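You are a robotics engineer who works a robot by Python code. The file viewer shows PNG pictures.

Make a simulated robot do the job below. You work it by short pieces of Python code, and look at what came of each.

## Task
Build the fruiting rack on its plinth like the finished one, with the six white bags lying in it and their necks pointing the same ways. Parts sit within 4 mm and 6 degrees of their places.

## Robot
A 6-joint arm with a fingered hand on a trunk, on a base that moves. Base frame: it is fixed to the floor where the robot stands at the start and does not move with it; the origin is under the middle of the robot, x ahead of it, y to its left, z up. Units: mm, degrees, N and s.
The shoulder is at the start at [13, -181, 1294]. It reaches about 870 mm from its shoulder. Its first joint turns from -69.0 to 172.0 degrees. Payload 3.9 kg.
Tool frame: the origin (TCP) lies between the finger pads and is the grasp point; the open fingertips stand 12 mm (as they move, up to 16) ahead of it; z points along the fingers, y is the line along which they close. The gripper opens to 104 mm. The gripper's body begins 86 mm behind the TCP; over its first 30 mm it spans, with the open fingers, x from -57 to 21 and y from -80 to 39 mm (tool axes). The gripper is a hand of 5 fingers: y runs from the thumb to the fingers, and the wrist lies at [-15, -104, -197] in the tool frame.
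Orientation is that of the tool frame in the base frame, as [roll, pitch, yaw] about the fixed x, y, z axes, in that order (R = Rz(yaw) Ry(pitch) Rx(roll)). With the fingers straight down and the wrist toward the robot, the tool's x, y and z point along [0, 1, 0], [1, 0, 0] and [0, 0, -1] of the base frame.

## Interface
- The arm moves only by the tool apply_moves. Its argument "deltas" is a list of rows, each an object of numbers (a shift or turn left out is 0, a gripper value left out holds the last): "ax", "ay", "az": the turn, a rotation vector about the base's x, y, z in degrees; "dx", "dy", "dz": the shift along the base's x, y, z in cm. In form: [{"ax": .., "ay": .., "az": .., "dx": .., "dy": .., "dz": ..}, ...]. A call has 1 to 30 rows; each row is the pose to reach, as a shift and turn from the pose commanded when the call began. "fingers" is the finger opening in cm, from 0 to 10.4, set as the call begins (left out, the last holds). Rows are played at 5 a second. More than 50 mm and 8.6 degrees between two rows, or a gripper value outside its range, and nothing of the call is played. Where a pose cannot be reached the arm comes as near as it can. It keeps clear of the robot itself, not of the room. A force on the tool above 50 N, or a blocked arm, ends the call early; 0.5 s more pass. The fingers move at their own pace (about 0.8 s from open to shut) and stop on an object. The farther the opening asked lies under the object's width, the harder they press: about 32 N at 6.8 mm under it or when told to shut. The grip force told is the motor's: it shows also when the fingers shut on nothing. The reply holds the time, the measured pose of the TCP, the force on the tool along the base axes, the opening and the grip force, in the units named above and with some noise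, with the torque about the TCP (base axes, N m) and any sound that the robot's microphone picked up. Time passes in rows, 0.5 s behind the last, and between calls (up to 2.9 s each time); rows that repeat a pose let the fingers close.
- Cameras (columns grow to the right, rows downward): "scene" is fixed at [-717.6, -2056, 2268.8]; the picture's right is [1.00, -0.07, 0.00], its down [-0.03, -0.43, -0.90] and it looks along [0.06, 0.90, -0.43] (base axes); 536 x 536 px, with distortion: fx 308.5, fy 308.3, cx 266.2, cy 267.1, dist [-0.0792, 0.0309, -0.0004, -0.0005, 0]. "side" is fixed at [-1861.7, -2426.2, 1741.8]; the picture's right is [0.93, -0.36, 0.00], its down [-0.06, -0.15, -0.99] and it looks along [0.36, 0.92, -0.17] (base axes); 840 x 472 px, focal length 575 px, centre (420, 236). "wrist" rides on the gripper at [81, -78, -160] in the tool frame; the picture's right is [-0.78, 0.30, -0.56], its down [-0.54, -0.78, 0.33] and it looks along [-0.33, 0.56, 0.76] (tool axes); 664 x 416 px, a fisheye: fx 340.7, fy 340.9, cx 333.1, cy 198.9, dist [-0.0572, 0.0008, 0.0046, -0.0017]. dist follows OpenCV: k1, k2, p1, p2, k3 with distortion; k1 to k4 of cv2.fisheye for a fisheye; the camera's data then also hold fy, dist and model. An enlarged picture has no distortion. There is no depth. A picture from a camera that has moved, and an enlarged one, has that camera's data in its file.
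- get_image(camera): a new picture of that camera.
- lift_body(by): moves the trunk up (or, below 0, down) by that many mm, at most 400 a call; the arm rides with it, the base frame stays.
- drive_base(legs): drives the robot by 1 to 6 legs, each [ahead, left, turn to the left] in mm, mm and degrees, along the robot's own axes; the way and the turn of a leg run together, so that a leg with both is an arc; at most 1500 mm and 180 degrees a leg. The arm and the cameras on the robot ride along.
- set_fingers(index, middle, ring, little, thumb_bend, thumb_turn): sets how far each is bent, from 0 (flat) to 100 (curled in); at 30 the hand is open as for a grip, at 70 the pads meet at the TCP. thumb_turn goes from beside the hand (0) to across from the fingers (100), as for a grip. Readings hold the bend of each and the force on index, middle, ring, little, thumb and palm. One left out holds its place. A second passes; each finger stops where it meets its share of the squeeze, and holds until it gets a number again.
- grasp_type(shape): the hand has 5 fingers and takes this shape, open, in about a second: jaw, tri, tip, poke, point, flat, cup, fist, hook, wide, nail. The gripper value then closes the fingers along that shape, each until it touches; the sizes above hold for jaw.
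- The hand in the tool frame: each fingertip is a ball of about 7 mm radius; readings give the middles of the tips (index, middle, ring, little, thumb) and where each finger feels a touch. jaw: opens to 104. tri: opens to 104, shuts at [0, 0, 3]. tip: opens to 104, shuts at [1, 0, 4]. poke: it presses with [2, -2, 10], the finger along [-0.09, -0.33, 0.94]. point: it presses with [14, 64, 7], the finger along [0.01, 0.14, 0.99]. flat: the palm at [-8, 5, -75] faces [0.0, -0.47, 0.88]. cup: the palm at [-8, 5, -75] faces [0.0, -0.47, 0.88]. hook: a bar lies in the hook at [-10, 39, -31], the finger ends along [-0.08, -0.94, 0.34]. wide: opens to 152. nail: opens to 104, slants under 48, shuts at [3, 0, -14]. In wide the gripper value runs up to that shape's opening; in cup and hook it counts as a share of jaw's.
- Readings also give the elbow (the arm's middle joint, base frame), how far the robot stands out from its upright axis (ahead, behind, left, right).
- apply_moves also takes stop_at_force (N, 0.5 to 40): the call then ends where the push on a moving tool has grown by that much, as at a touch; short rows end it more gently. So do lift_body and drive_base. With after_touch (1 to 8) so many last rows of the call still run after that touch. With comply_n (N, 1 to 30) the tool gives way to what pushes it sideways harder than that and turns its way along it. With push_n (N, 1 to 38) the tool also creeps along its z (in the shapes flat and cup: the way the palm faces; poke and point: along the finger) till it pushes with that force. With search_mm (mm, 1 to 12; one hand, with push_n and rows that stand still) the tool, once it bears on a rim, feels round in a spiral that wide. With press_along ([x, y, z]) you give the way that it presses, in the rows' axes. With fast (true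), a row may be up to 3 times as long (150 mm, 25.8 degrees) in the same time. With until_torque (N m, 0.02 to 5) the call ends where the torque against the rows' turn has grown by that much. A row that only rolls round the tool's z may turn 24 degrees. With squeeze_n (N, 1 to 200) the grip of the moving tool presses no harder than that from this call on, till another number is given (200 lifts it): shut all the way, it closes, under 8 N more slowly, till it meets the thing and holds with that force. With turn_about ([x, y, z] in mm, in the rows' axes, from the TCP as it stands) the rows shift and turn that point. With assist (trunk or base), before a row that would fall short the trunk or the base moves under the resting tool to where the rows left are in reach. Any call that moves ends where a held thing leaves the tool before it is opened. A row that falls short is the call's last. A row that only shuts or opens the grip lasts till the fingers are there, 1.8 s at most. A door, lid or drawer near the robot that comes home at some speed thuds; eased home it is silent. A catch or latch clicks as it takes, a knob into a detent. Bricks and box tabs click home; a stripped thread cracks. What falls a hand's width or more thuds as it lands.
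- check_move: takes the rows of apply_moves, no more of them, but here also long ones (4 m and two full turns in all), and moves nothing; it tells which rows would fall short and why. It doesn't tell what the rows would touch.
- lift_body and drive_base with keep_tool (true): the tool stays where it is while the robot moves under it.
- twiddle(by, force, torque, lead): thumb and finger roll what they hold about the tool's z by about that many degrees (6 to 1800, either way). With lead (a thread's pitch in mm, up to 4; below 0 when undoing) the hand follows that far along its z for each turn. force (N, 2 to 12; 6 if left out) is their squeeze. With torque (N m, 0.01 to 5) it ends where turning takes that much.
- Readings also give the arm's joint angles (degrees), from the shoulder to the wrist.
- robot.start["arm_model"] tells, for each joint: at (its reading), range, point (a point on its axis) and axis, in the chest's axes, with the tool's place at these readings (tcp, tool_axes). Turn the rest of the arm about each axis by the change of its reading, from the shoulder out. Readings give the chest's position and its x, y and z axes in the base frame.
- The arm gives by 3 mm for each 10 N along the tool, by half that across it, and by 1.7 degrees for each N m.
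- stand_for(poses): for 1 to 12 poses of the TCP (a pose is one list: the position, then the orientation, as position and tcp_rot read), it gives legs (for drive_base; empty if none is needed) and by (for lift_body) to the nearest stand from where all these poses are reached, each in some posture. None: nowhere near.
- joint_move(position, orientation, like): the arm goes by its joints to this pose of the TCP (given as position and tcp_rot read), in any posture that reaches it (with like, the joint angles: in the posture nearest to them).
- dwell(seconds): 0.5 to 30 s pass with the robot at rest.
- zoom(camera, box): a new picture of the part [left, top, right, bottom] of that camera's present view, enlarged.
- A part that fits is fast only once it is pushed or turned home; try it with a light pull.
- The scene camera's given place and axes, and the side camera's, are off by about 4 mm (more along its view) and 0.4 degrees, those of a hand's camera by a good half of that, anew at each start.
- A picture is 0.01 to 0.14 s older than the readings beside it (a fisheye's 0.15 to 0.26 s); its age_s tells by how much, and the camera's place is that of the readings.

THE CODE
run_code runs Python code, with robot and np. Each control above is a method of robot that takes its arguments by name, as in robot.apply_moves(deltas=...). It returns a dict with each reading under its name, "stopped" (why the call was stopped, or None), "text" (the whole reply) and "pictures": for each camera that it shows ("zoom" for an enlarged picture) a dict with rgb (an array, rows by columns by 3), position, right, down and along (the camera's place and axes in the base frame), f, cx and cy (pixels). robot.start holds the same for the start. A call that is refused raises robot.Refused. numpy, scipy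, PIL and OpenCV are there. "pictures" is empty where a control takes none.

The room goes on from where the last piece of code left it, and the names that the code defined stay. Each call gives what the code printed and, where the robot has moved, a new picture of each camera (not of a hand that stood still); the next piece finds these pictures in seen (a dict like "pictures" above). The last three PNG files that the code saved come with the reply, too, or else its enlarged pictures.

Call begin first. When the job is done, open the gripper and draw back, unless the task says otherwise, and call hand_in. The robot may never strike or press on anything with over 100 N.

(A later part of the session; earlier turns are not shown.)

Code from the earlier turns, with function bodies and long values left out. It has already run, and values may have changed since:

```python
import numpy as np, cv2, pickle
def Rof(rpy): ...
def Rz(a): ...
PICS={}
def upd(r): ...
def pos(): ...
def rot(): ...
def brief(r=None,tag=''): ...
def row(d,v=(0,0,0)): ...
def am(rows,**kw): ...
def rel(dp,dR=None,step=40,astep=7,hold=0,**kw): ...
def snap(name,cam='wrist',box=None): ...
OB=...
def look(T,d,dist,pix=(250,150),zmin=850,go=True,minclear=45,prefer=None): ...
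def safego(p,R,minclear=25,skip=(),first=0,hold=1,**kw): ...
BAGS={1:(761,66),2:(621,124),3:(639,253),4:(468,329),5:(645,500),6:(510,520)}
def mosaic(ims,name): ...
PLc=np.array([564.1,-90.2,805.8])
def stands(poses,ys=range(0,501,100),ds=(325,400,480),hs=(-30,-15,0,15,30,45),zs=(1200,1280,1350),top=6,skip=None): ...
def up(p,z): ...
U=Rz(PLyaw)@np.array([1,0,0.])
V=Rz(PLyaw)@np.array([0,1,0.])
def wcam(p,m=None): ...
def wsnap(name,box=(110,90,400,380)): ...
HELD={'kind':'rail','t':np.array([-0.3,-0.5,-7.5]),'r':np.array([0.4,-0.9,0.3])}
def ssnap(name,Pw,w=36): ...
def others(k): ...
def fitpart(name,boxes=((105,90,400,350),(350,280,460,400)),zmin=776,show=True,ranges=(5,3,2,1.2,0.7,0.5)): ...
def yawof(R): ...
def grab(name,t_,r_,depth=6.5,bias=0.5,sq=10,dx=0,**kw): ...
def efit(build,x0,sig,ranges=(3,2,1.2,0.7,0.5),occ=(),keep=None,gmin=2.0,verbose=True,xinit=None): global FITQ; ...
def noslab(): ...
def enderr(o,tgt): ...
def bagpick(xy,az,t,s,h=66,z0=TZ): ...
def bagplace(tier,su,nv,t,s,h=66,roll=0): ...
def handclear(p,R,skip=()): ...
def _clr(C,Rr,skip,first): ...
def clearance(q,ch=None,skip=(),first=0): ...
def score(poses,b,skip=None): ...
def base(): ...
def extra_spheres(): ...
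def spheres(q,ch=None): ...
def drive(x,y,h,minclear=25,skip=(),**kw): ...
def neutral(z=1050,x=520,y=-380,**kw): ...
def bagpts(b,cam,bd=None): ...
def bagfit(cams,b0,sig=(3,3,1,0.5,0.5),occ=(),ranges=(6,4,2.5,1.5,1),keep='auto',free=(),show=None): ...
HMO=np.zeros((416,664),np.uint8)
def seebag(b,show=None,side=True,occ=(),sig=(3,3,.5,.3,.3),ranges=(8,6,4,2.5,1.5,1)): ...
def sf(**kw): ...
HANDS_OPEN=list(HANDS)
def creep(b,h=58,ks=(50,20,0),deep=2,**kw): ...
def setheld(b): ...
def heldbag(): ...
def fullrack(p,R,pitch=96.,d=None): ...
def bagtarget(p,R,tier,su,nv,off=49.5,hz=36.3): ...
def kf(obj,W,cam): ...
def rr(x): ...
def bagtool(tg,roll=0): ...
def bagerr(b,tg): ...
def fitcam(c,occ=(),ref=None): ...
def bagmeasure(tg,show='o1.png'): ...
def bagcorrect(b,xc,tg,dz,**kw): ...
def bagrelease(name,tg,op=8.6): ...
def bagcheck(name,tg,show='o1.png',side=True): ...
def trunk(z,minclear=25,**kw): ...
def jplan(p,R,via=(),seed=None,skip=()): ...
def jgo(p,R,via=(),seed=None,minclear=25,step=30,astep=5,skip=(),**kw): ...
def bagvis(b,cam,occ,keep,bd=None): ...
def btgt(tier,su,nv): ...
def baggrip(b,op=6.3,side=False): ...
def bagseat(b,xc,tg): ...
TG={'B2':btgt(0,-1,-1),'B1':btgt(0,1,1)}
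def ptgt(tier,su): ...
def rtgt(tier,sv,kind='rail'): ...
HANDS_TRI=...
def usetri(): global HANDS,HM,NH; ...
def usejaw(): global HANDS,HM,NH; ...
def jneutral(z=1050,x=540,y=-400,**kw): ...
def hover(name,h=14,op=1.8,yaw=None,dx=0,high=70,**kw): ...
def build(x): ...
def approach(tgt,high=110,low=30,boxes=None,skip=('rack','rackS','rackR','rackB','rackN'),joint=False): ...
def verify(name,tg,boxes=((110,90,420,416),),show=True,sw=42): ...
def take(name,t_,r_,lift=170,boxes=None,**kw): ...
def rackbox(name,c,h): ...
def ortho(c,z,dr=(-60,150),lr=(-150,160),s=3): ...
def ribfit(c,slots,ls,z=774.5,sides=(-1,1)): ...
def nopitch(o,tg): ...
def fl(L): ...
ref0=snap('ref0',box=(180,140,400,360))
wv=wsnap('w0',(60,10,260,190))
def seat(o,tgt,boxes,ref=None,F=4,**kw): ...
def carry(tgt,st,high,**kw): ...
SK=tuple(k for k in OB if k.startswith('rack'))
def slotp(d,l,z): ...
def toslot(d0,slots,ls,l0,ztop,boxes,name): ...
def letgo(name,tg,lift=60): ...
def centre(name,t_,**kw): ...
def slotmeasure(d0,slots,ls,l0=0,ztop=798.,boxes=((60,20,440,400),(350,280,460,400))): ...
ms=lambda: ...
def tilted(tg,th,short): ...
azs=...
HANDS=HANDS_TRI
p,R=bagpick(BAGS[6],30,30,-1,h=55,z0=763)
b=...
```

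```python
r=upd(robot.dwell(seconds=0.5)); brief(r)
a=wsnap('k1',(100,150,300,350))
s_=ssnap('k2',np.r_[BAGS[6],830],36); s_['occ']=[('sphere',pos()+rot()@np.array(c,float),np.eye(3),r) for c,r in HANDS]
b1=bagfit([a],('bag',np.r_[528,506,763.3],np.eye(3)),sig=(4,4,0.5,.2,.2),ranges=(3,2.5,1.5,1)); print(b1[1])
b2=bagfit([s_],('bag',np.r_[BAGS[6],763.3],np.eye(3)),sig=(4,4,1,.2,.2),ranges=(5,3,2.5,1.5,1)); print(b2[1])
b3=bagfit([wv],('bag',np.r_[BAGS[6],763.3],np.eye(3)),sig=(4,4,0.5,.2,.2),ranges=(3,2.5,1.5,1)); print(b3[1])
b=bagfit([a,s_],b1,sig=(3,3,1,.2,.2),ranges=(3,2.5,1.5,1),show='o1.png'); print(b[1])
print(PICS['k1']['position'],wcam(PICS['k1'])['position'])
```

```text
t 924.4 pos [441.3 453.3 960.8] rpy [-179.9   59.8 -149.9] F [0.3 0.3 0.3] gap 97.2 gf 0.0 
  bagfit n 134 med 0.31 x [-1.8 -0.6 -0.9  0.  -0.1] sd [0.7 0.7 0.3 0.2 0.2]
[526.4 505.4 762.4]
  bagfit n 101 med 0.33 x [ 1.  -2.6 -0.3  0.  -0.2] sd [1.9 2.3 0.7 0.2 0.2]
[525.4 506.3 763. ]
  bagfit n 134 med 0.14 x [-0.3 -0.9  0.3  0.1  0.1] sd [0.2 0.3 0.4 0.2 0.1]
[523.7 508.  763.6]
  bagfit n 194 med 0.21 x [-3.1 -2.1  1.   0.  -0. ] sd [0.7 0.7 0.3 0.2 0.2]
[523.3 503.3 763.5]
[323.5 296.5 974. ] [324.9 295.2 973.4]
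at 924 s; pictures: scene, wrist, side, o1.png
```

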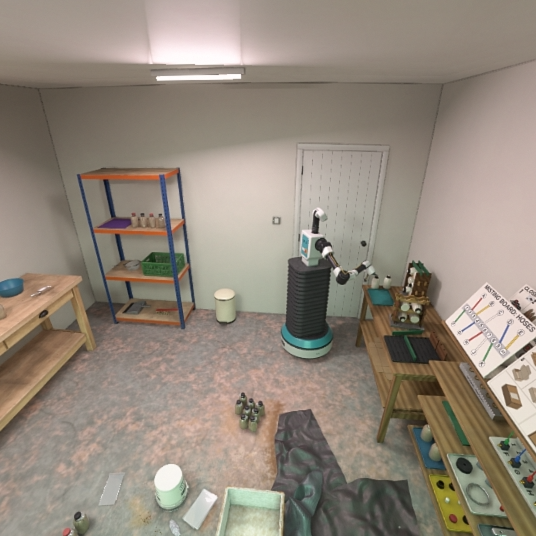

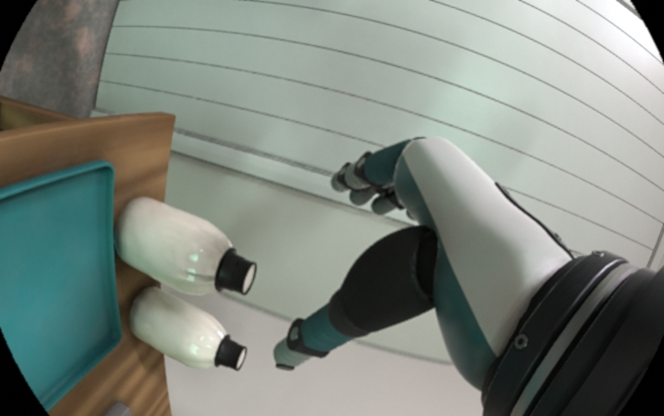

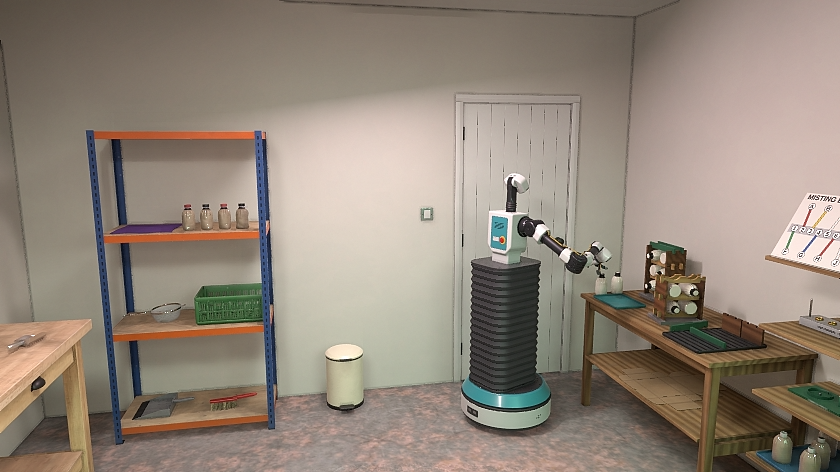

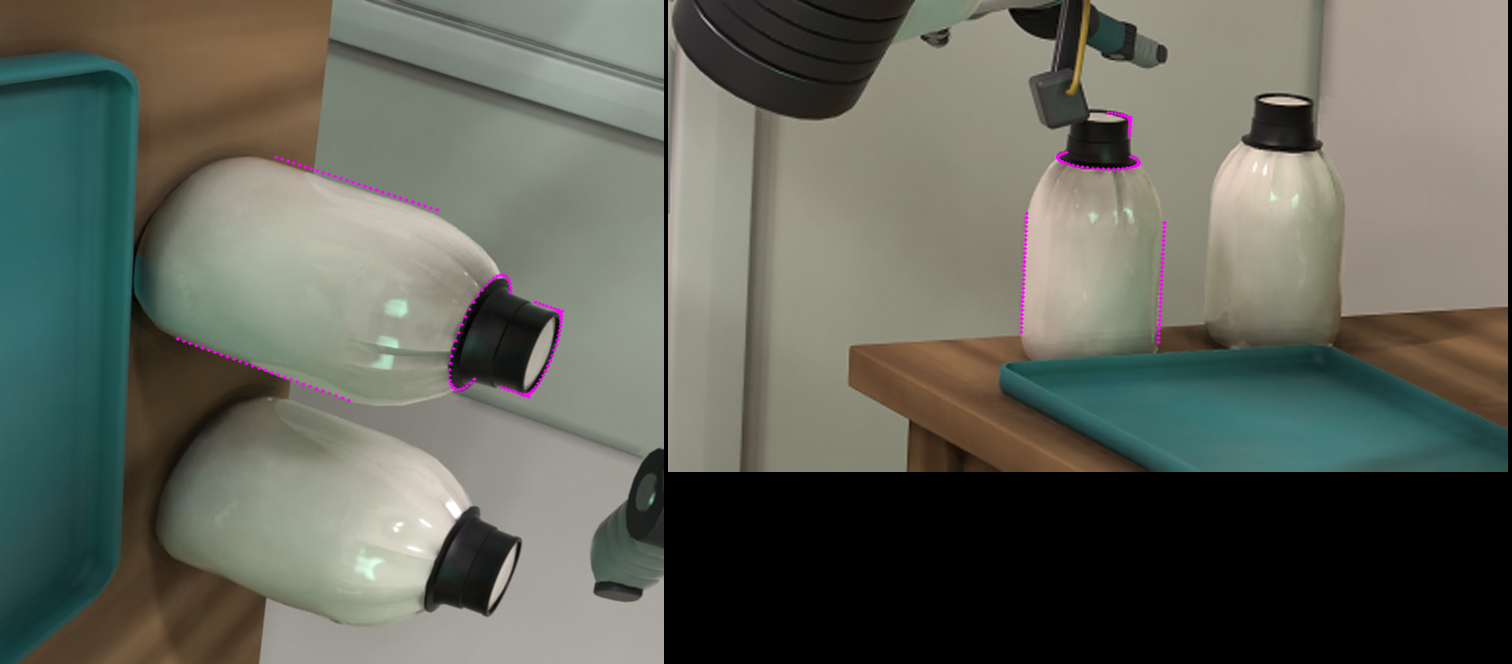

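```python
b=('bag',np.array([525,505.8,763.2]),np.eye(3)); OB['bag6']=([525,506,832],0,[35,35,69])
p,R=bagpick(b[1][:2],30,30,-1,h=55,z0=763.2)
safego(p-R[:,2]*95,R,step=15,hold=3,minclear=15)
b=seebag(b,side=False,sig=(2,2,0.5,.3,.3),ranges=(4,2.5,1.5,1))
b=creep(b,h=55,ks=(55,25,0),deep=2,side=False,ranges=(4,2.5,1.5,1))
```

```text
path True [   3.1   43.9    0.   101.6   99.   -57.4 -131.7] 34 0.24 (51.0, 'bag6', 2)
 t 926.7 pos [450.2 462.  868.3] rpy [ 179.9   59.5 -150. ] F [ 0.5  0.1 -0.2] gap 97.2 gf 0.0 
  bagfit n 69 med 0.23 x [ 0.7  0.3 -1.   0.  -0.1] sd [1.  1.  0.2 0.3 0.3]
  bag [525.8 506.2 762.2] h60 in tool [-4.6  0.3 98.8]
 t 929.8 pos [479.8 480.7 846.2] rpy [ 179.9   59.5 -150. ] F [ 1.3  0.2 -0.7] gap 97.2 gf 0.0 
  bagfit n 48 med 0.18 x [1.  0.5 0.  0.1 0. ] sd [1.  1.  0.5 0.5 0.5]
  bag [526.7 506.8 762.2] h60 in tool [-6.5 -1.1 58.3]
 t 931.6 pos [503.7 493.5 831.9] rpy [ 179.7   59.5 -150.2] F [ 0.  -0.1  0.7] gap 97.2 gf 0.0 
  bagfit n 53 med 0.20 x [ 1.1  1.7 -0.3 -0.   0. ] sd [0.9 0.9 0.3 0.4 0.4]
  bag [527.8 508.4 761.9] h60 in tool [-5.7  0.8 29.5]
 t 933.9 pos [524.  506.1 820. ] rpy [ 179.9   59.5 -150. ] F [-0.7 -0.2  0. ] gap 97.2 gf 0.1 
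  bagfit n 35 med 0.21 x [-0.1  0.1  0.   0.1  0.1] sd [0.8 1.  0.5 0.4 0.4]
  bag [527.7 508.6 761.9] h60 in tool [-3.8  0.2  2.8]
at 934 s; pictures: scene, wrist, side, o1.png
```

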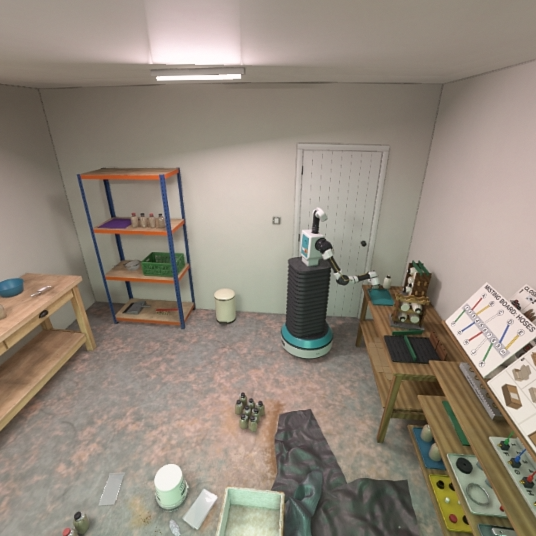

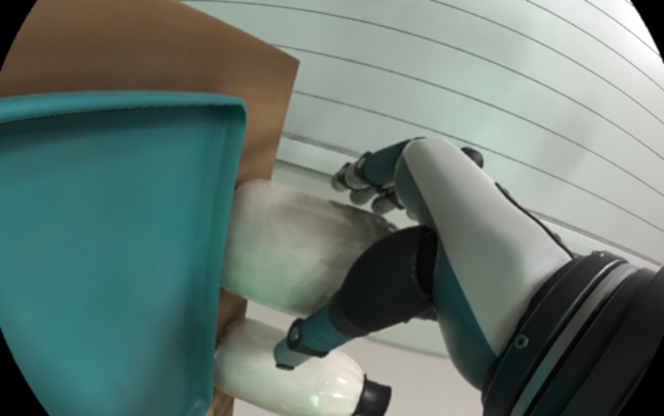

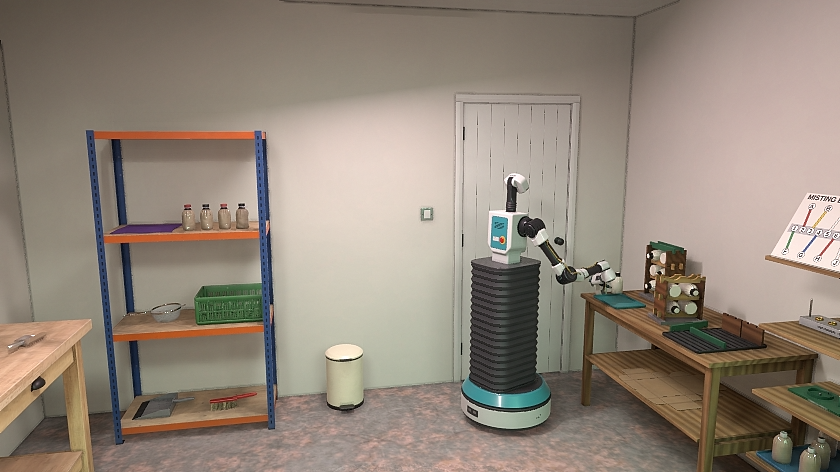

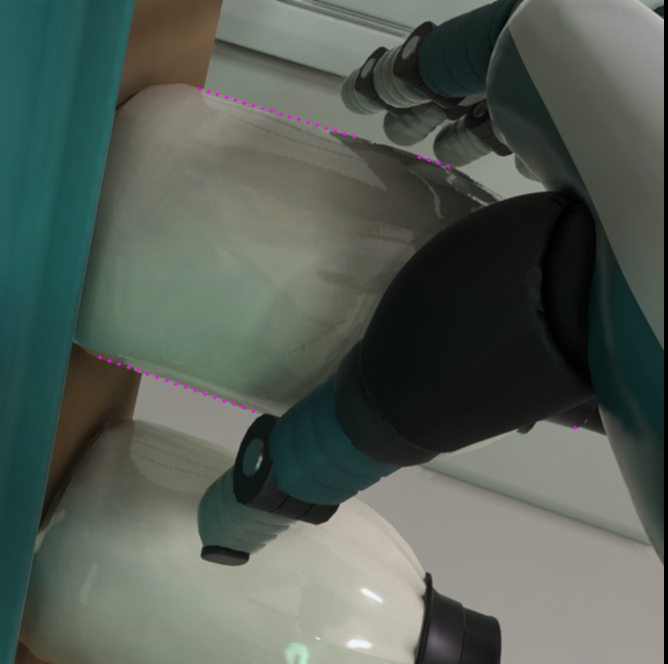

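```python
b=('bag',np.array([526.5,507.5,763.8]),np.eye(3))
b=baggrip(b,op=5.7,side=False)
```

```text
t 937.8 pos [523.5 506.2 819.6] rpy [ 179.9   59.5 -150.1] F [-0.2 -0.2  0.4] gap 66.4 gf 15.7 
   > touch: [[6.9, 35.1, 3.4], [-10.4, 34.1, 2.3], [-26.7, 33.2, -0.7], -, [0.0, -37.2, 3.5]]
[7.1, 4.0, 2.1, 0.0, 13.2, 0.0] [[5.5, 39.3, 4.2], [-11.4, 39.7, 3.9], [-26.9, 39.8, 0.1], [-42.2, 38.8, -11.4], [0.3, -40.9, 3.1]]
  bagfit n 39 med 0.16 x [ 0.9 -0.4 -0.  -0.1  0.1] sd [0.8 1.2 1.  1.5 1.3]
  bag [527.3 507.  763.8] h60 in tool [-5.6 -1.1  1.2]
  held bottom [46.2 -1.2 31.5] axis [-0.9  0.  -0.5] h at TCP 55.8
 t 939.7 pos [524.5 504.5 839. ] rpy [ 179.7   60.1 -150.2] F [-0.1  0.1 -3.3] gap 66.4 gf 14.6 
   > touch: [[5.9, 35.6, 2.9], [-10.4, 34.1, 3.9], [-27.2, 33.1, -0.1], -, [1.1, -36.9, 4.1]]
[0.02, 0.16, -2.43] [0.01, 0.01, -0.01] [7.4, 4.1, 1.8, 0.0, 13.2, 0.0]
  bagfit n 45 med 0.21 x [-0.4 -1.3  1.6  2.1  1. ] sd [0.8 1.  0.8 1.7 1.4]
  bag [527.2 506.7 784.9] h60 in tool [-6.5 -1.9 -0.4]
  held bottom [45.2  0.4 30. ] axis [-0.9 -0.  -0.5] h at TCP 54.1
at 940 s; pictures: scene, wrist, side, o1.png
```

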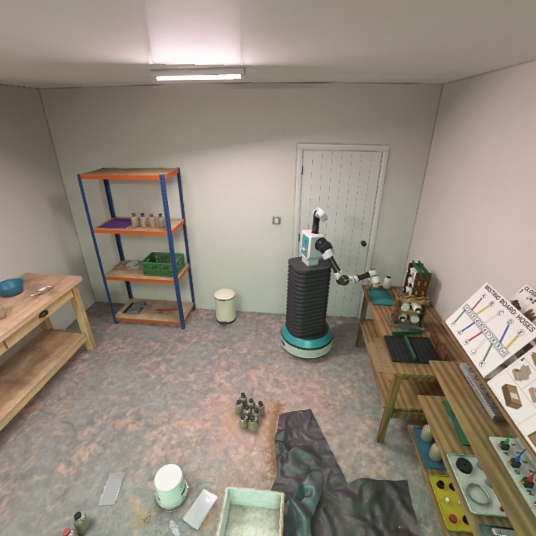

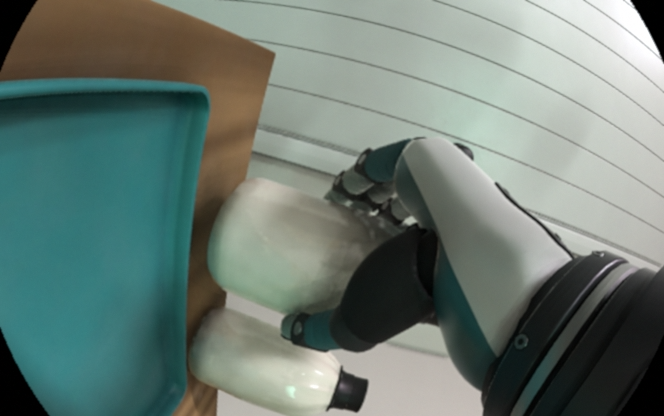

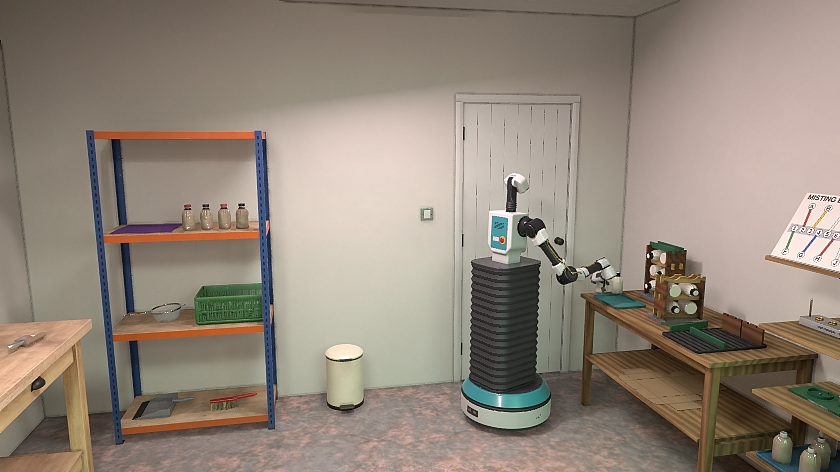

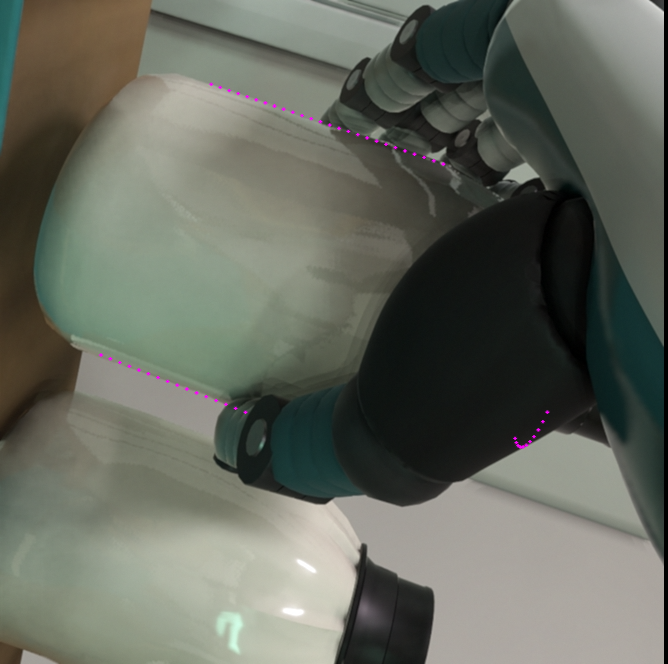

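```python
cv2.fillPoly(HMO,[np.array([(370,335),(400,335),(440,325),(445,300),(400,290)],np.int32)],1); HM=HMO
a0=rot().T@np.array([0,0,1.]); print(a0)
Rb0=rot().T
setheld(('bag',pos()+rot()@np.array([46.2,-0.6,31.5]),np.eye(3)))
ref2=snap('ref2',box=(180,140,400,360)); mosaic([ref0['rgb'],ref2['rgb']],'o1.png')
OB.pop('bag6')
safego(pos()+[-30,-15,170],rot(),step=20,minclear=5,skip=('teal','table'))
trunk(1350)
tg=btgt(2,-1,-1); p,R=bagtool(tg)
L=fl(stands([(up(p,110),R),(p,R)],ys=(250,300,350,400),ds=(330,390,450,500),hs=(-15,-8,0),zs=(1350,),skip=SK,top=6)); print(L)
```

```text
[-0.9  0.  -0.5]
  held bottom [46.2 -0.6 31.5] axis [-0.9  0.  -0.5] h at TCP 55.8
path True [  19.    45.7    0.   108.5   93.4  -65.8 -110.1] 36 0.3 (47.0, 'bag5', 30)
 t 941.9 pos [ 494.2  488.5 1008.8] rpy [ 179.7   59.8 -150.2] F [ 0.4  0.7 -2.5] gap 67.3 gf 14.8 
   > touch: [[6.1, 34.9, 4.3], [-11.2, 34.0, 3.1], [-27.3, 32.7, 0.0], -, [-0.7, -38.2, 3.5]]
 t 943.9 pos [ 494.5  489.7 1119.8] rpy [ 179.5   59.8 -150.3] F [ 0.6  1.  -3.1] gap 67.0 gf 15.2 
   > touch: [[5.9, 34.8, 3.6], [-9.9, 33.2, 2.7], [-26.5, 33.0, -0.3], -, [0.0, -37.5, 4.5]]
chest [-128.1, 593.0, 1350.0] [-455.0, 2.0]
[(34, -125, 300, 0, 1350), (33, -74, 300, 0, 1350), (32, 4, 400, -8, 1350), (32, -66, 350, 0, 1350), (31, -5, 350, -8, 1350), (31, -66, 350, -8, 1350)]
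at 944 s; pictures: scene, wrist, side, o1.png
```

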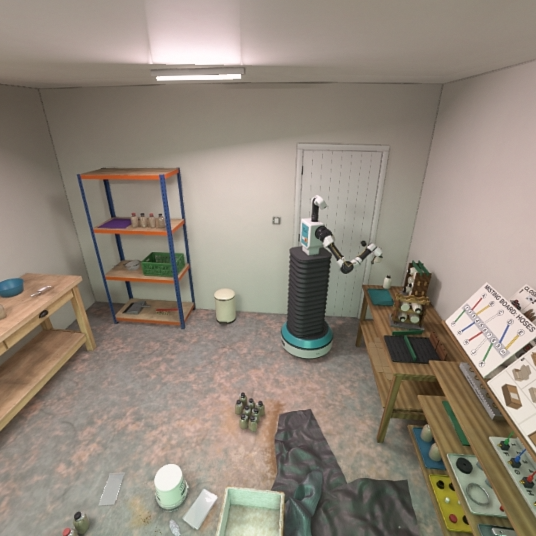

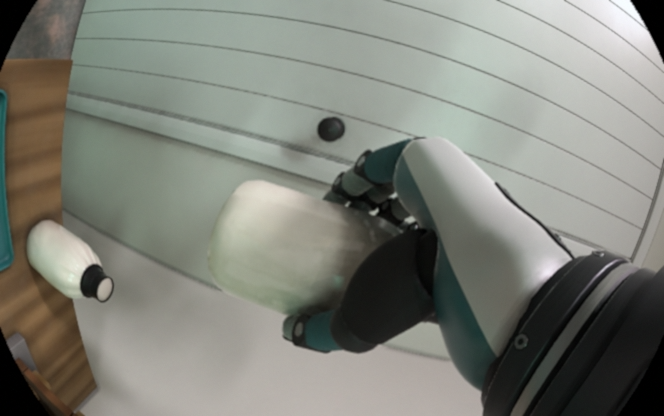

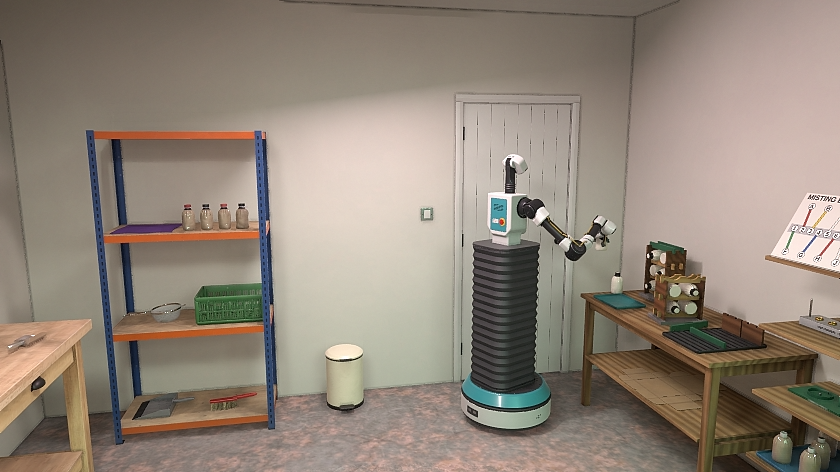

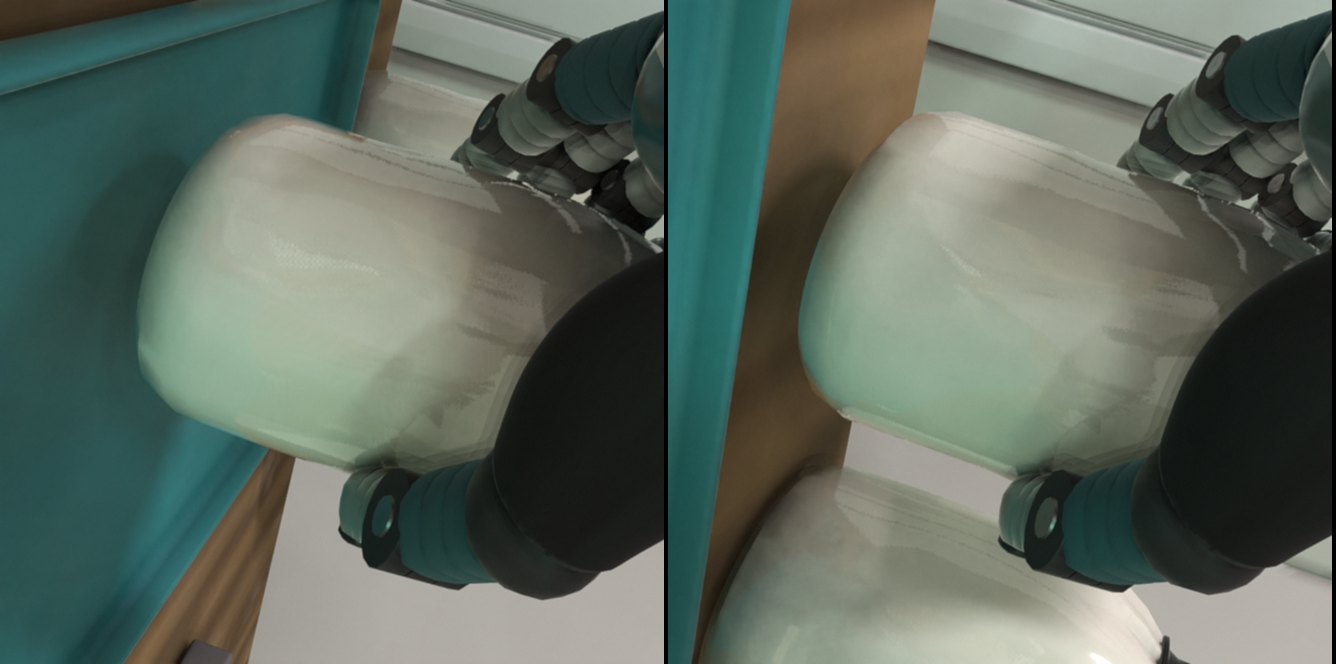

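```python
HELD['b0']=HELD['b0']-HELD['a']*1.0
p,R=bagtool(tg); st=(-80,310,0); bb=base(); Rr=Rz(bb[2]-st[2])
jgo(np.r_[bb[:2],0]+Rr@(up(p,120)-np.r_[st[:2],0]),Rr@R)
drive(*st)
safego(up(p,100),R,step=20)
safego(up(p,50),R,minclear=5,step=15,hold=3)
b,xc=bagmeasure(tg)
```

```text
jplan [ 39.   37.2   0.   88.6  47.1 -82.6  32.2] clear (105.0, 'model', 3) sv [0.3 0.3 0.3 0.3 0.3 0.3 0.3 0.3 0.3 0.3]
 t 950.0 pos [ 546.4  397.6 1131.2] rpy [166.2  -7.6 126.5] F [ 0.8  0.1 -2.9] gap 65.5 gf 14.9 
   > touch: [[6.2, 34.1, 3.9], [-11.1, 33.1, 2.6], [-27.0, 32.5, -1.4], -, [0.4, -38.6, 2.6]]
[ 33.2  38.7   0.   94.4  59.8 -78.6 -10.3]
 t 953.8 pos [ 574.5  369.3 1159.8] rpy [179.9 -29.6  84.9] F [ 0.2 -0.1 -2.9] gap 66.2 gf 15.8 
   > touch: [[6.0, 35.2, 3.1], [-11.0, 34.3, 2.4], [-27.6, 33.3, -0.7], -, [0.3, -38.7, 4.4]]
[ 39.4  37.    0.   89.   46.5 -83.5  32.1]
drive ((101.0, 'rackR2', 30), 'turn first')
 t 957.8 pos [ 514.   -87.3 1160.5] rpy [179.9 -29.6  70.2] F [-0.6  0.  -1.9] gap 65.9 gf 15.2 
   > touch: [[4.9, 35.5, 3.5], [-11.0, 34.3, 3.7], [-26.8, 32.3, 0.7], -, [-0.4, -37.8, 3.5]]
base [-78.1, 311.2, 0.0]
path True [ 37.   36.6   0.   88.   46.6 -80.3  31.5] 35 0.33 (80.0, 'rackR2', 30)
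 t 958.7 pos [ 516.2  -79.6 1140.2] rpy [179.9 -29.6  70.2] F [-0.7 -0.7 -3.4] gap 65.9 gf 15.3 
   > touch: [[5.6, 34.9, 2.7], [-10.8, 34.5, 2.5], [-27.3, 32.7, 0.6], -, [-0.5, -38.4, 3.6]]
path True [ 32.5  35.3   0.   85.7  46.  -74.2  29. ] 38 0.34 (30.0, 'rackR2', 30)
 t 960.1 pos [ 515.8  -83.1 1090.8] rpy [-179.7  -30.    69.5] F [ 0.4  0.1 -3.3] gap 67.0 gf 14.4 
   > touch: [[5.9, 34.4, 3.0], [-10.8, 34.5, 3.1], [-27.3, 32.3, 0.3], -, [0.6, -36.9, 4.2]]
  fit n 977 med|e| 0.29 inl 0.57
  camoff [-0.3 -2.3 -1.   0.  -0.2  0. ]
  bagfit n 174 med 0.17 x [-0.8 -2.5  0.1  1.3 -0.1] sd [0.1 0.3 0.7 0.3 0.2]
  held bottom [47.6 -1.1 31. ] axis [-0.9 -0.  -0.5] h at TCP 56.7
  BAG err (U,V,z): bottom [-0.1 -4.4 51.3] mid [-1.2 -4.3 51.8] top [-3.1 -4.3 52.6] angle 1.4
at 960 s; pictures: scene, wrist, side, o1.png
```

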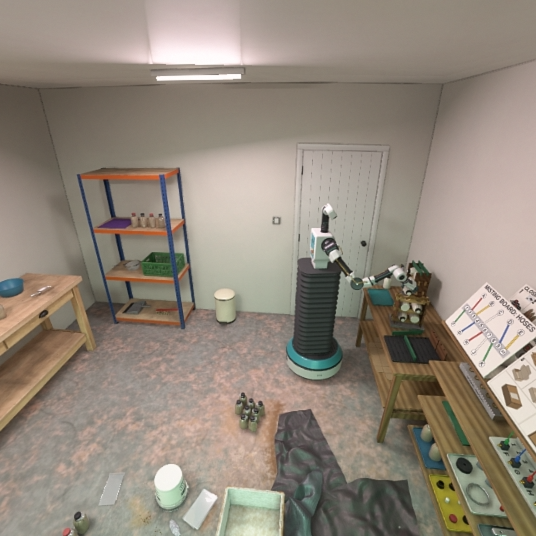

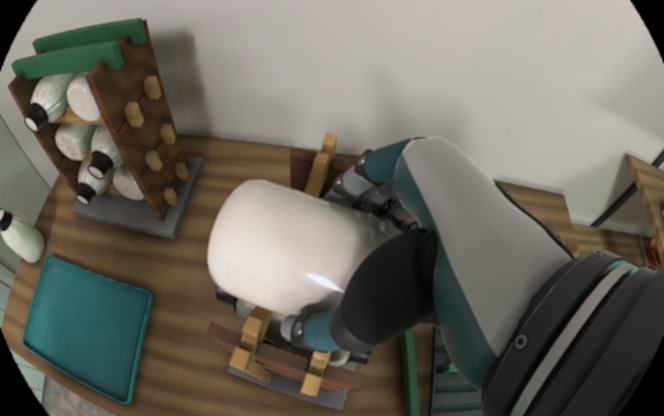

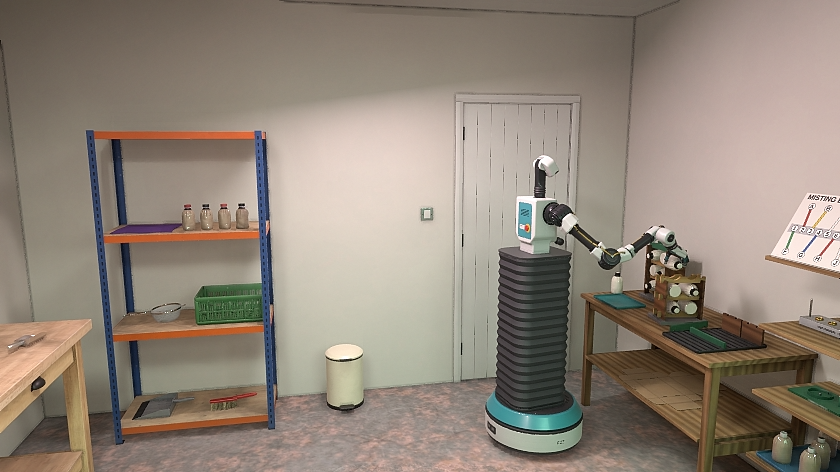

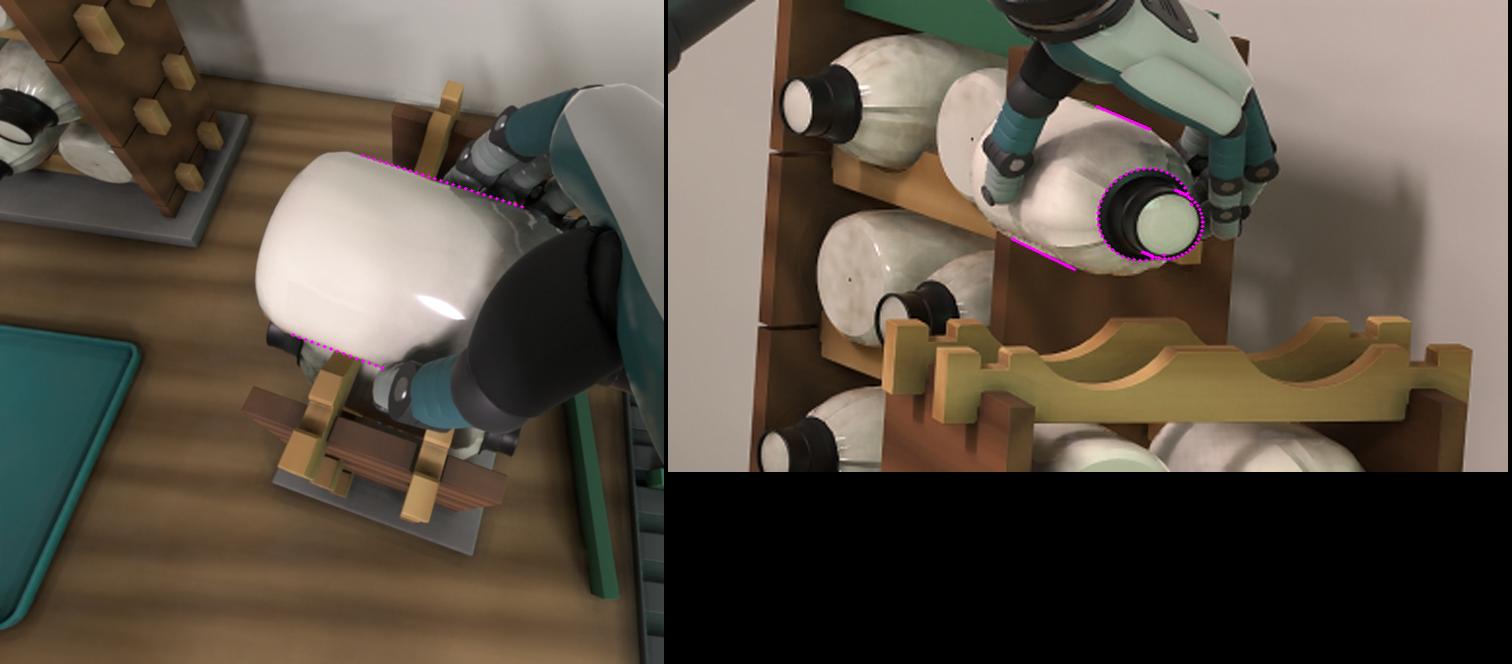

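```python
b,xc=bagseat(b,xc,tg)
```

```text
t 962.2 pos [ 519.3  -76.4 1055.8] rpy [-179.9  -30.6   70.6] F [-0.4 -0.5 -2.2] gap 66.1 gf 14.2 
   > touch: [[6.3, 34.2, 3.2], [-11.3, 34.3, 3.1], [-27.0, 33.1, 0.3], -, [-1.6, -38.5, 4.0]]
  fit n 1008 med|e| 0.28 inl 0.58
  camoff [-0.8 -2.9  0.4 -0.1 -0.   0. ]
  bagfit n 162 med 0.16 x [ 0.4  0.3  0.1 -1.2 -0.4] sd [0.1 0.3 0.7 0.4 0.2]
  held bottom [47.4 -2.4 31. ] axis [-0.9  0.  -0.5] h at TCP 56.6
  BAG err (U,V,z): bottom [-1.6  2.3 18. ] mid [-0.8  2.3 17.8] top [ 0.6  2.3 17.5] angle 0.9
 t 963.4 pos [ 521.   -82.3 1043.2] rpy [-179.9  -30.3   69.9] F [-0.4  0.3 -3.3] gap 66.5 gf 15.3 
   > touch: [[5.4, 34.4, 3.3], [-10.8, 33.8, 2.4], [-27.4, 33.1, 0.0], -, [-0.1, -37.5, 4.4]]
  fit n 1102 med|e| 0.26 inl 0.62
  camoff [-1.3 -0.4  0.1 -0.2 -0.1  0. ]
  bagfit n 152 med 0.27 x [-0.3 -0.8  0.   1.6 -0.3] sd [0.2 0.3 0.7 0.4 0.2]
  held bottom [47.1 -1.5 31.5] axis [-0.9 -0.  -0.5] h at TCP 56.6
  BAG err (U,V,z): bottom [ 2.3 -0.5  4.3] mid [ 1.4 -0.5  5.3] top [-0.1 -0.5  7.2] angle 1.6
  BAG err (U,V,z): bottom [ 2.3 -0.5  4.3] mid [ 1.4 -0.5  5.3] top [-0.1 -0.5  7.2] angle 1.6
 t 964.3 pos [ 518.1  -80.8 1042.5] rpy [-179.8  -31.7   70.9] F [ 0.  -0.5 -2.7] gap 66.5 gf 15.1 
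   > touch: [[5.9, 34.8, 3.2], [-10.9, 34.9, 2.5], [-26.8, 33.1, 0.6], -, [0.1, -38.5, 4.1]]
 t 966.1 pos [ 519.   -80.6 1039.7] rpy [180.  -31.6  71. ] F [-0.9 -1.4 -0.4] gap 66.5 gf 15.2 STOP:stopped in row 6: the force on the tool changed by as much as was asked; the commanded pose now lies on the row's line, as far along as the tool got
   > touch: [[6.2, 34.8, 2.8], [-11.0, 32.9, 3.1], [-27.5, 34.2, 3.4], -, [-0.1, -38.5, 3.7]]
[-0.1, -0.29, -1.39] [7.3, 3.8, 3.2, 0.0, 13.1, 0.0]
  fit n 1041 med|e| 0.26 inl 0.62
  camoff [-1.  -1.3 -1.1 -0.1 -0.2  0. ]
  bagfit n 144 med 0.14 x [ 0.4  0.8  0.1 -0.5  0.2] sd [0.2 0.3 0.7 0.4 0.2]
  held bottom [46.9 -1.4 31.6] axis [-0.9 -0.  -0.5] h at TCP 56.5
  BAG err (U,V,z): bottom [-0.5 -0.3  0.8] mid [-0.3 -0.3  0.3] top [ 0.2 -0.3 -0.7] angle 0.7
at 967 s; pictures: scene, wrist, side, o1.png
```

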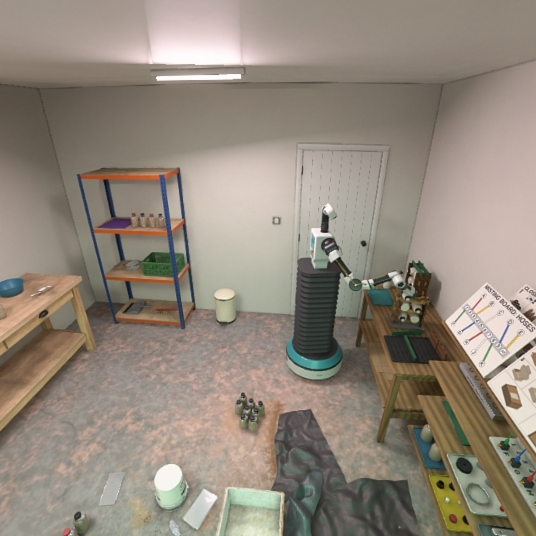

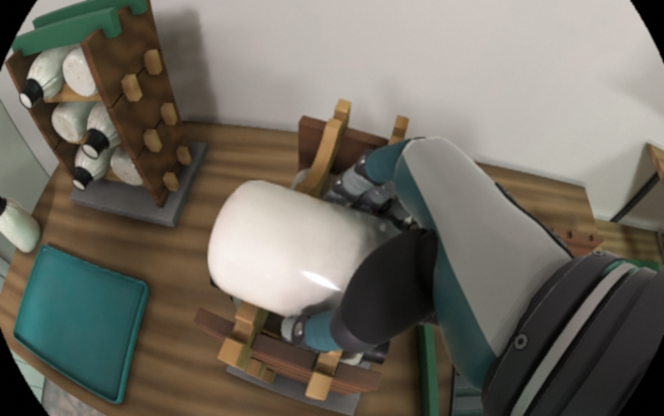

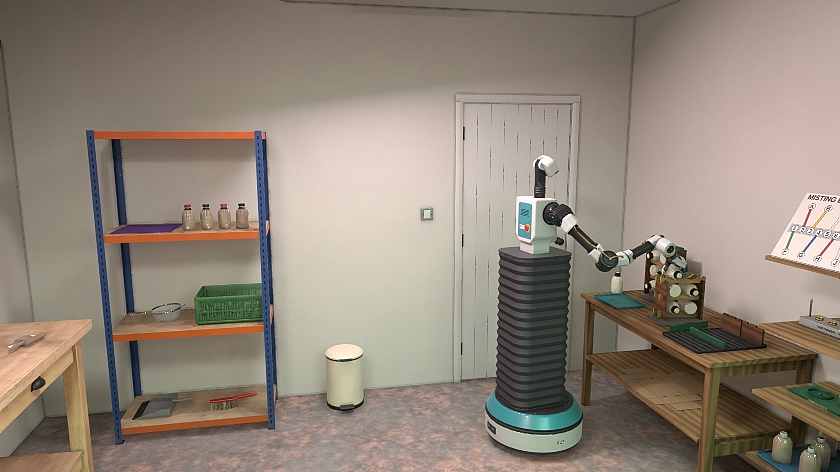

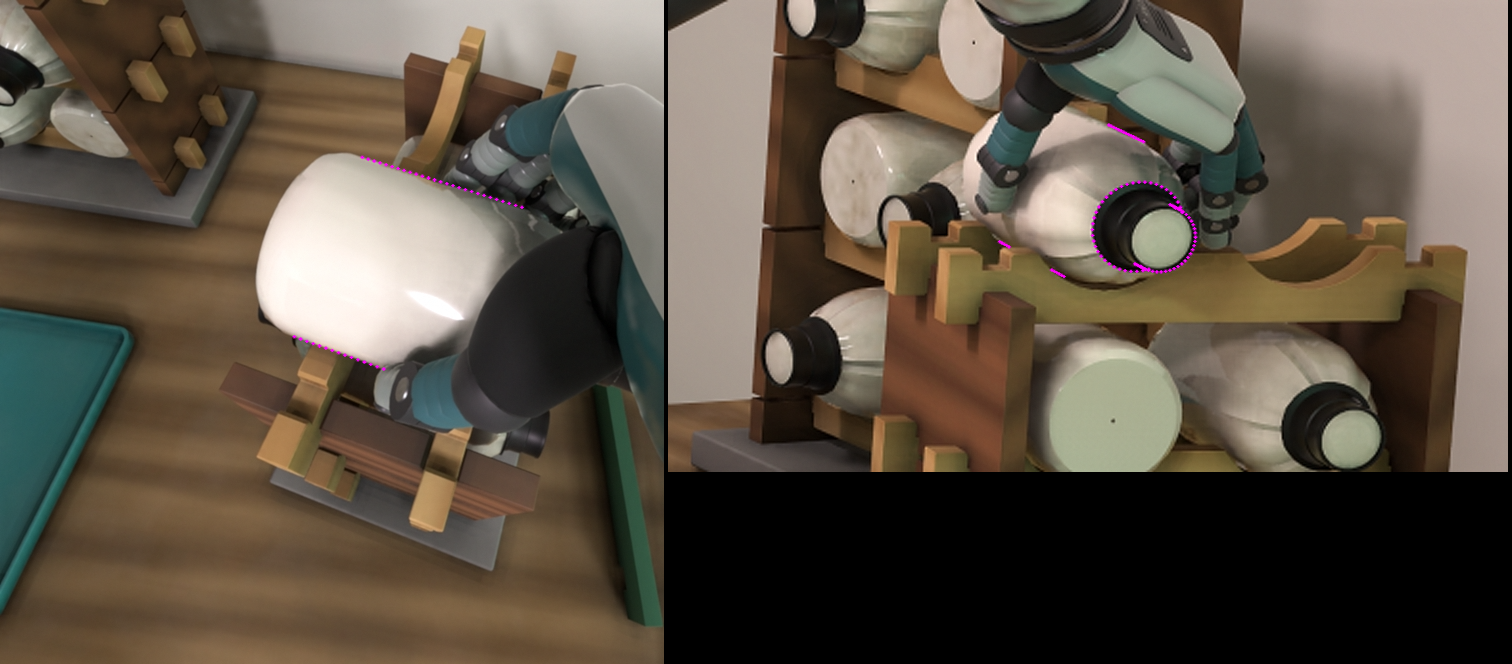

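```python
pg6=pos().copy(); Rg6=rot()
bagrelease('B6',tg,op=8.6); TG['B6']=tg
rackbox('rackB2n',PLc-48*U+[0,0,38+192],[37,50,37]); rackbox('rackN2n',PLc-48*U-40*V+[0,0,38+192],[22,48,22]); SK=tuple(k for k in OB if k.startswith('rack'))
look(tg[1]+tg[2][:,2]*75,[0.3*U[0],0.3*U[1],-1],290,pix=(235,215),prefer=Rof([-174.7,-11.1,59.6]),minclear=35)
upd(robot.dwell(seconds=0.5))
bagcheck('B6',tg)
```

```text
t 968.4 pos [ 519.2  -80.7 1039.8] rpy [-179.9  -31.7   70.9] F [-1.2  0.1 -0.4] gap 86.7 gf 0.1 
[0.1, 0.1, 0.0, 0.0, 0.1, 0.0] [[5.4, 49.4, 3.6], [-10.7, 49.3, 4.1], [-27.5, 50.7, -0.3], [-43.4, 50.4, -15.0], [0.1, -51.8, 2.9]]
 t 970.6 pos [ 519.1  -79.3 1083.1] rpy [-179.9  -31.7   70.9] F [0.1 0.  0.3] gap 86.7 gf 0.0 
 t 972.0 pos [ 519.7  -81.3 1140. ] rpy [-179.9  -31.7   70.9] F [0.6 0.2 0.1] gap 86.8 gf 0.1 
look [ 458.5 -141.6 1133.1] [-172.3   -9.4   63.4] [ 39.1  37.3   0.   88.6  31.9 -97.6  26.1] 17 0.29 (43.0, 'rackB2n', 3)
 t 973.9 pos [ 456.6 -139.8 1132.5] rpy [-172.1   -9.5   63.1] F [ 0.6 -0.1 -0.6] gap 86.8 gf 0.1 
  fit n 1412 med|e| 0.32 inl 0.54
  camoff [-1.3 -1.9 -1.  -0.2 -0.2  0.2]
  bagfit n 225 med 0.22 x [ 0.1 -0.1  0.  -0.5  1.1] sd [0.2 0.2 0.2 0.2 0.2]
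  BAG err (U,V,z): bottom [ 0.6 -0.  -1.2] mid [ 0.2 -0.  -0.3] top [-0.5 -0.   1.4] angle 1.2
at 974 s; pictures: scene, wrist, side, o1.png
```

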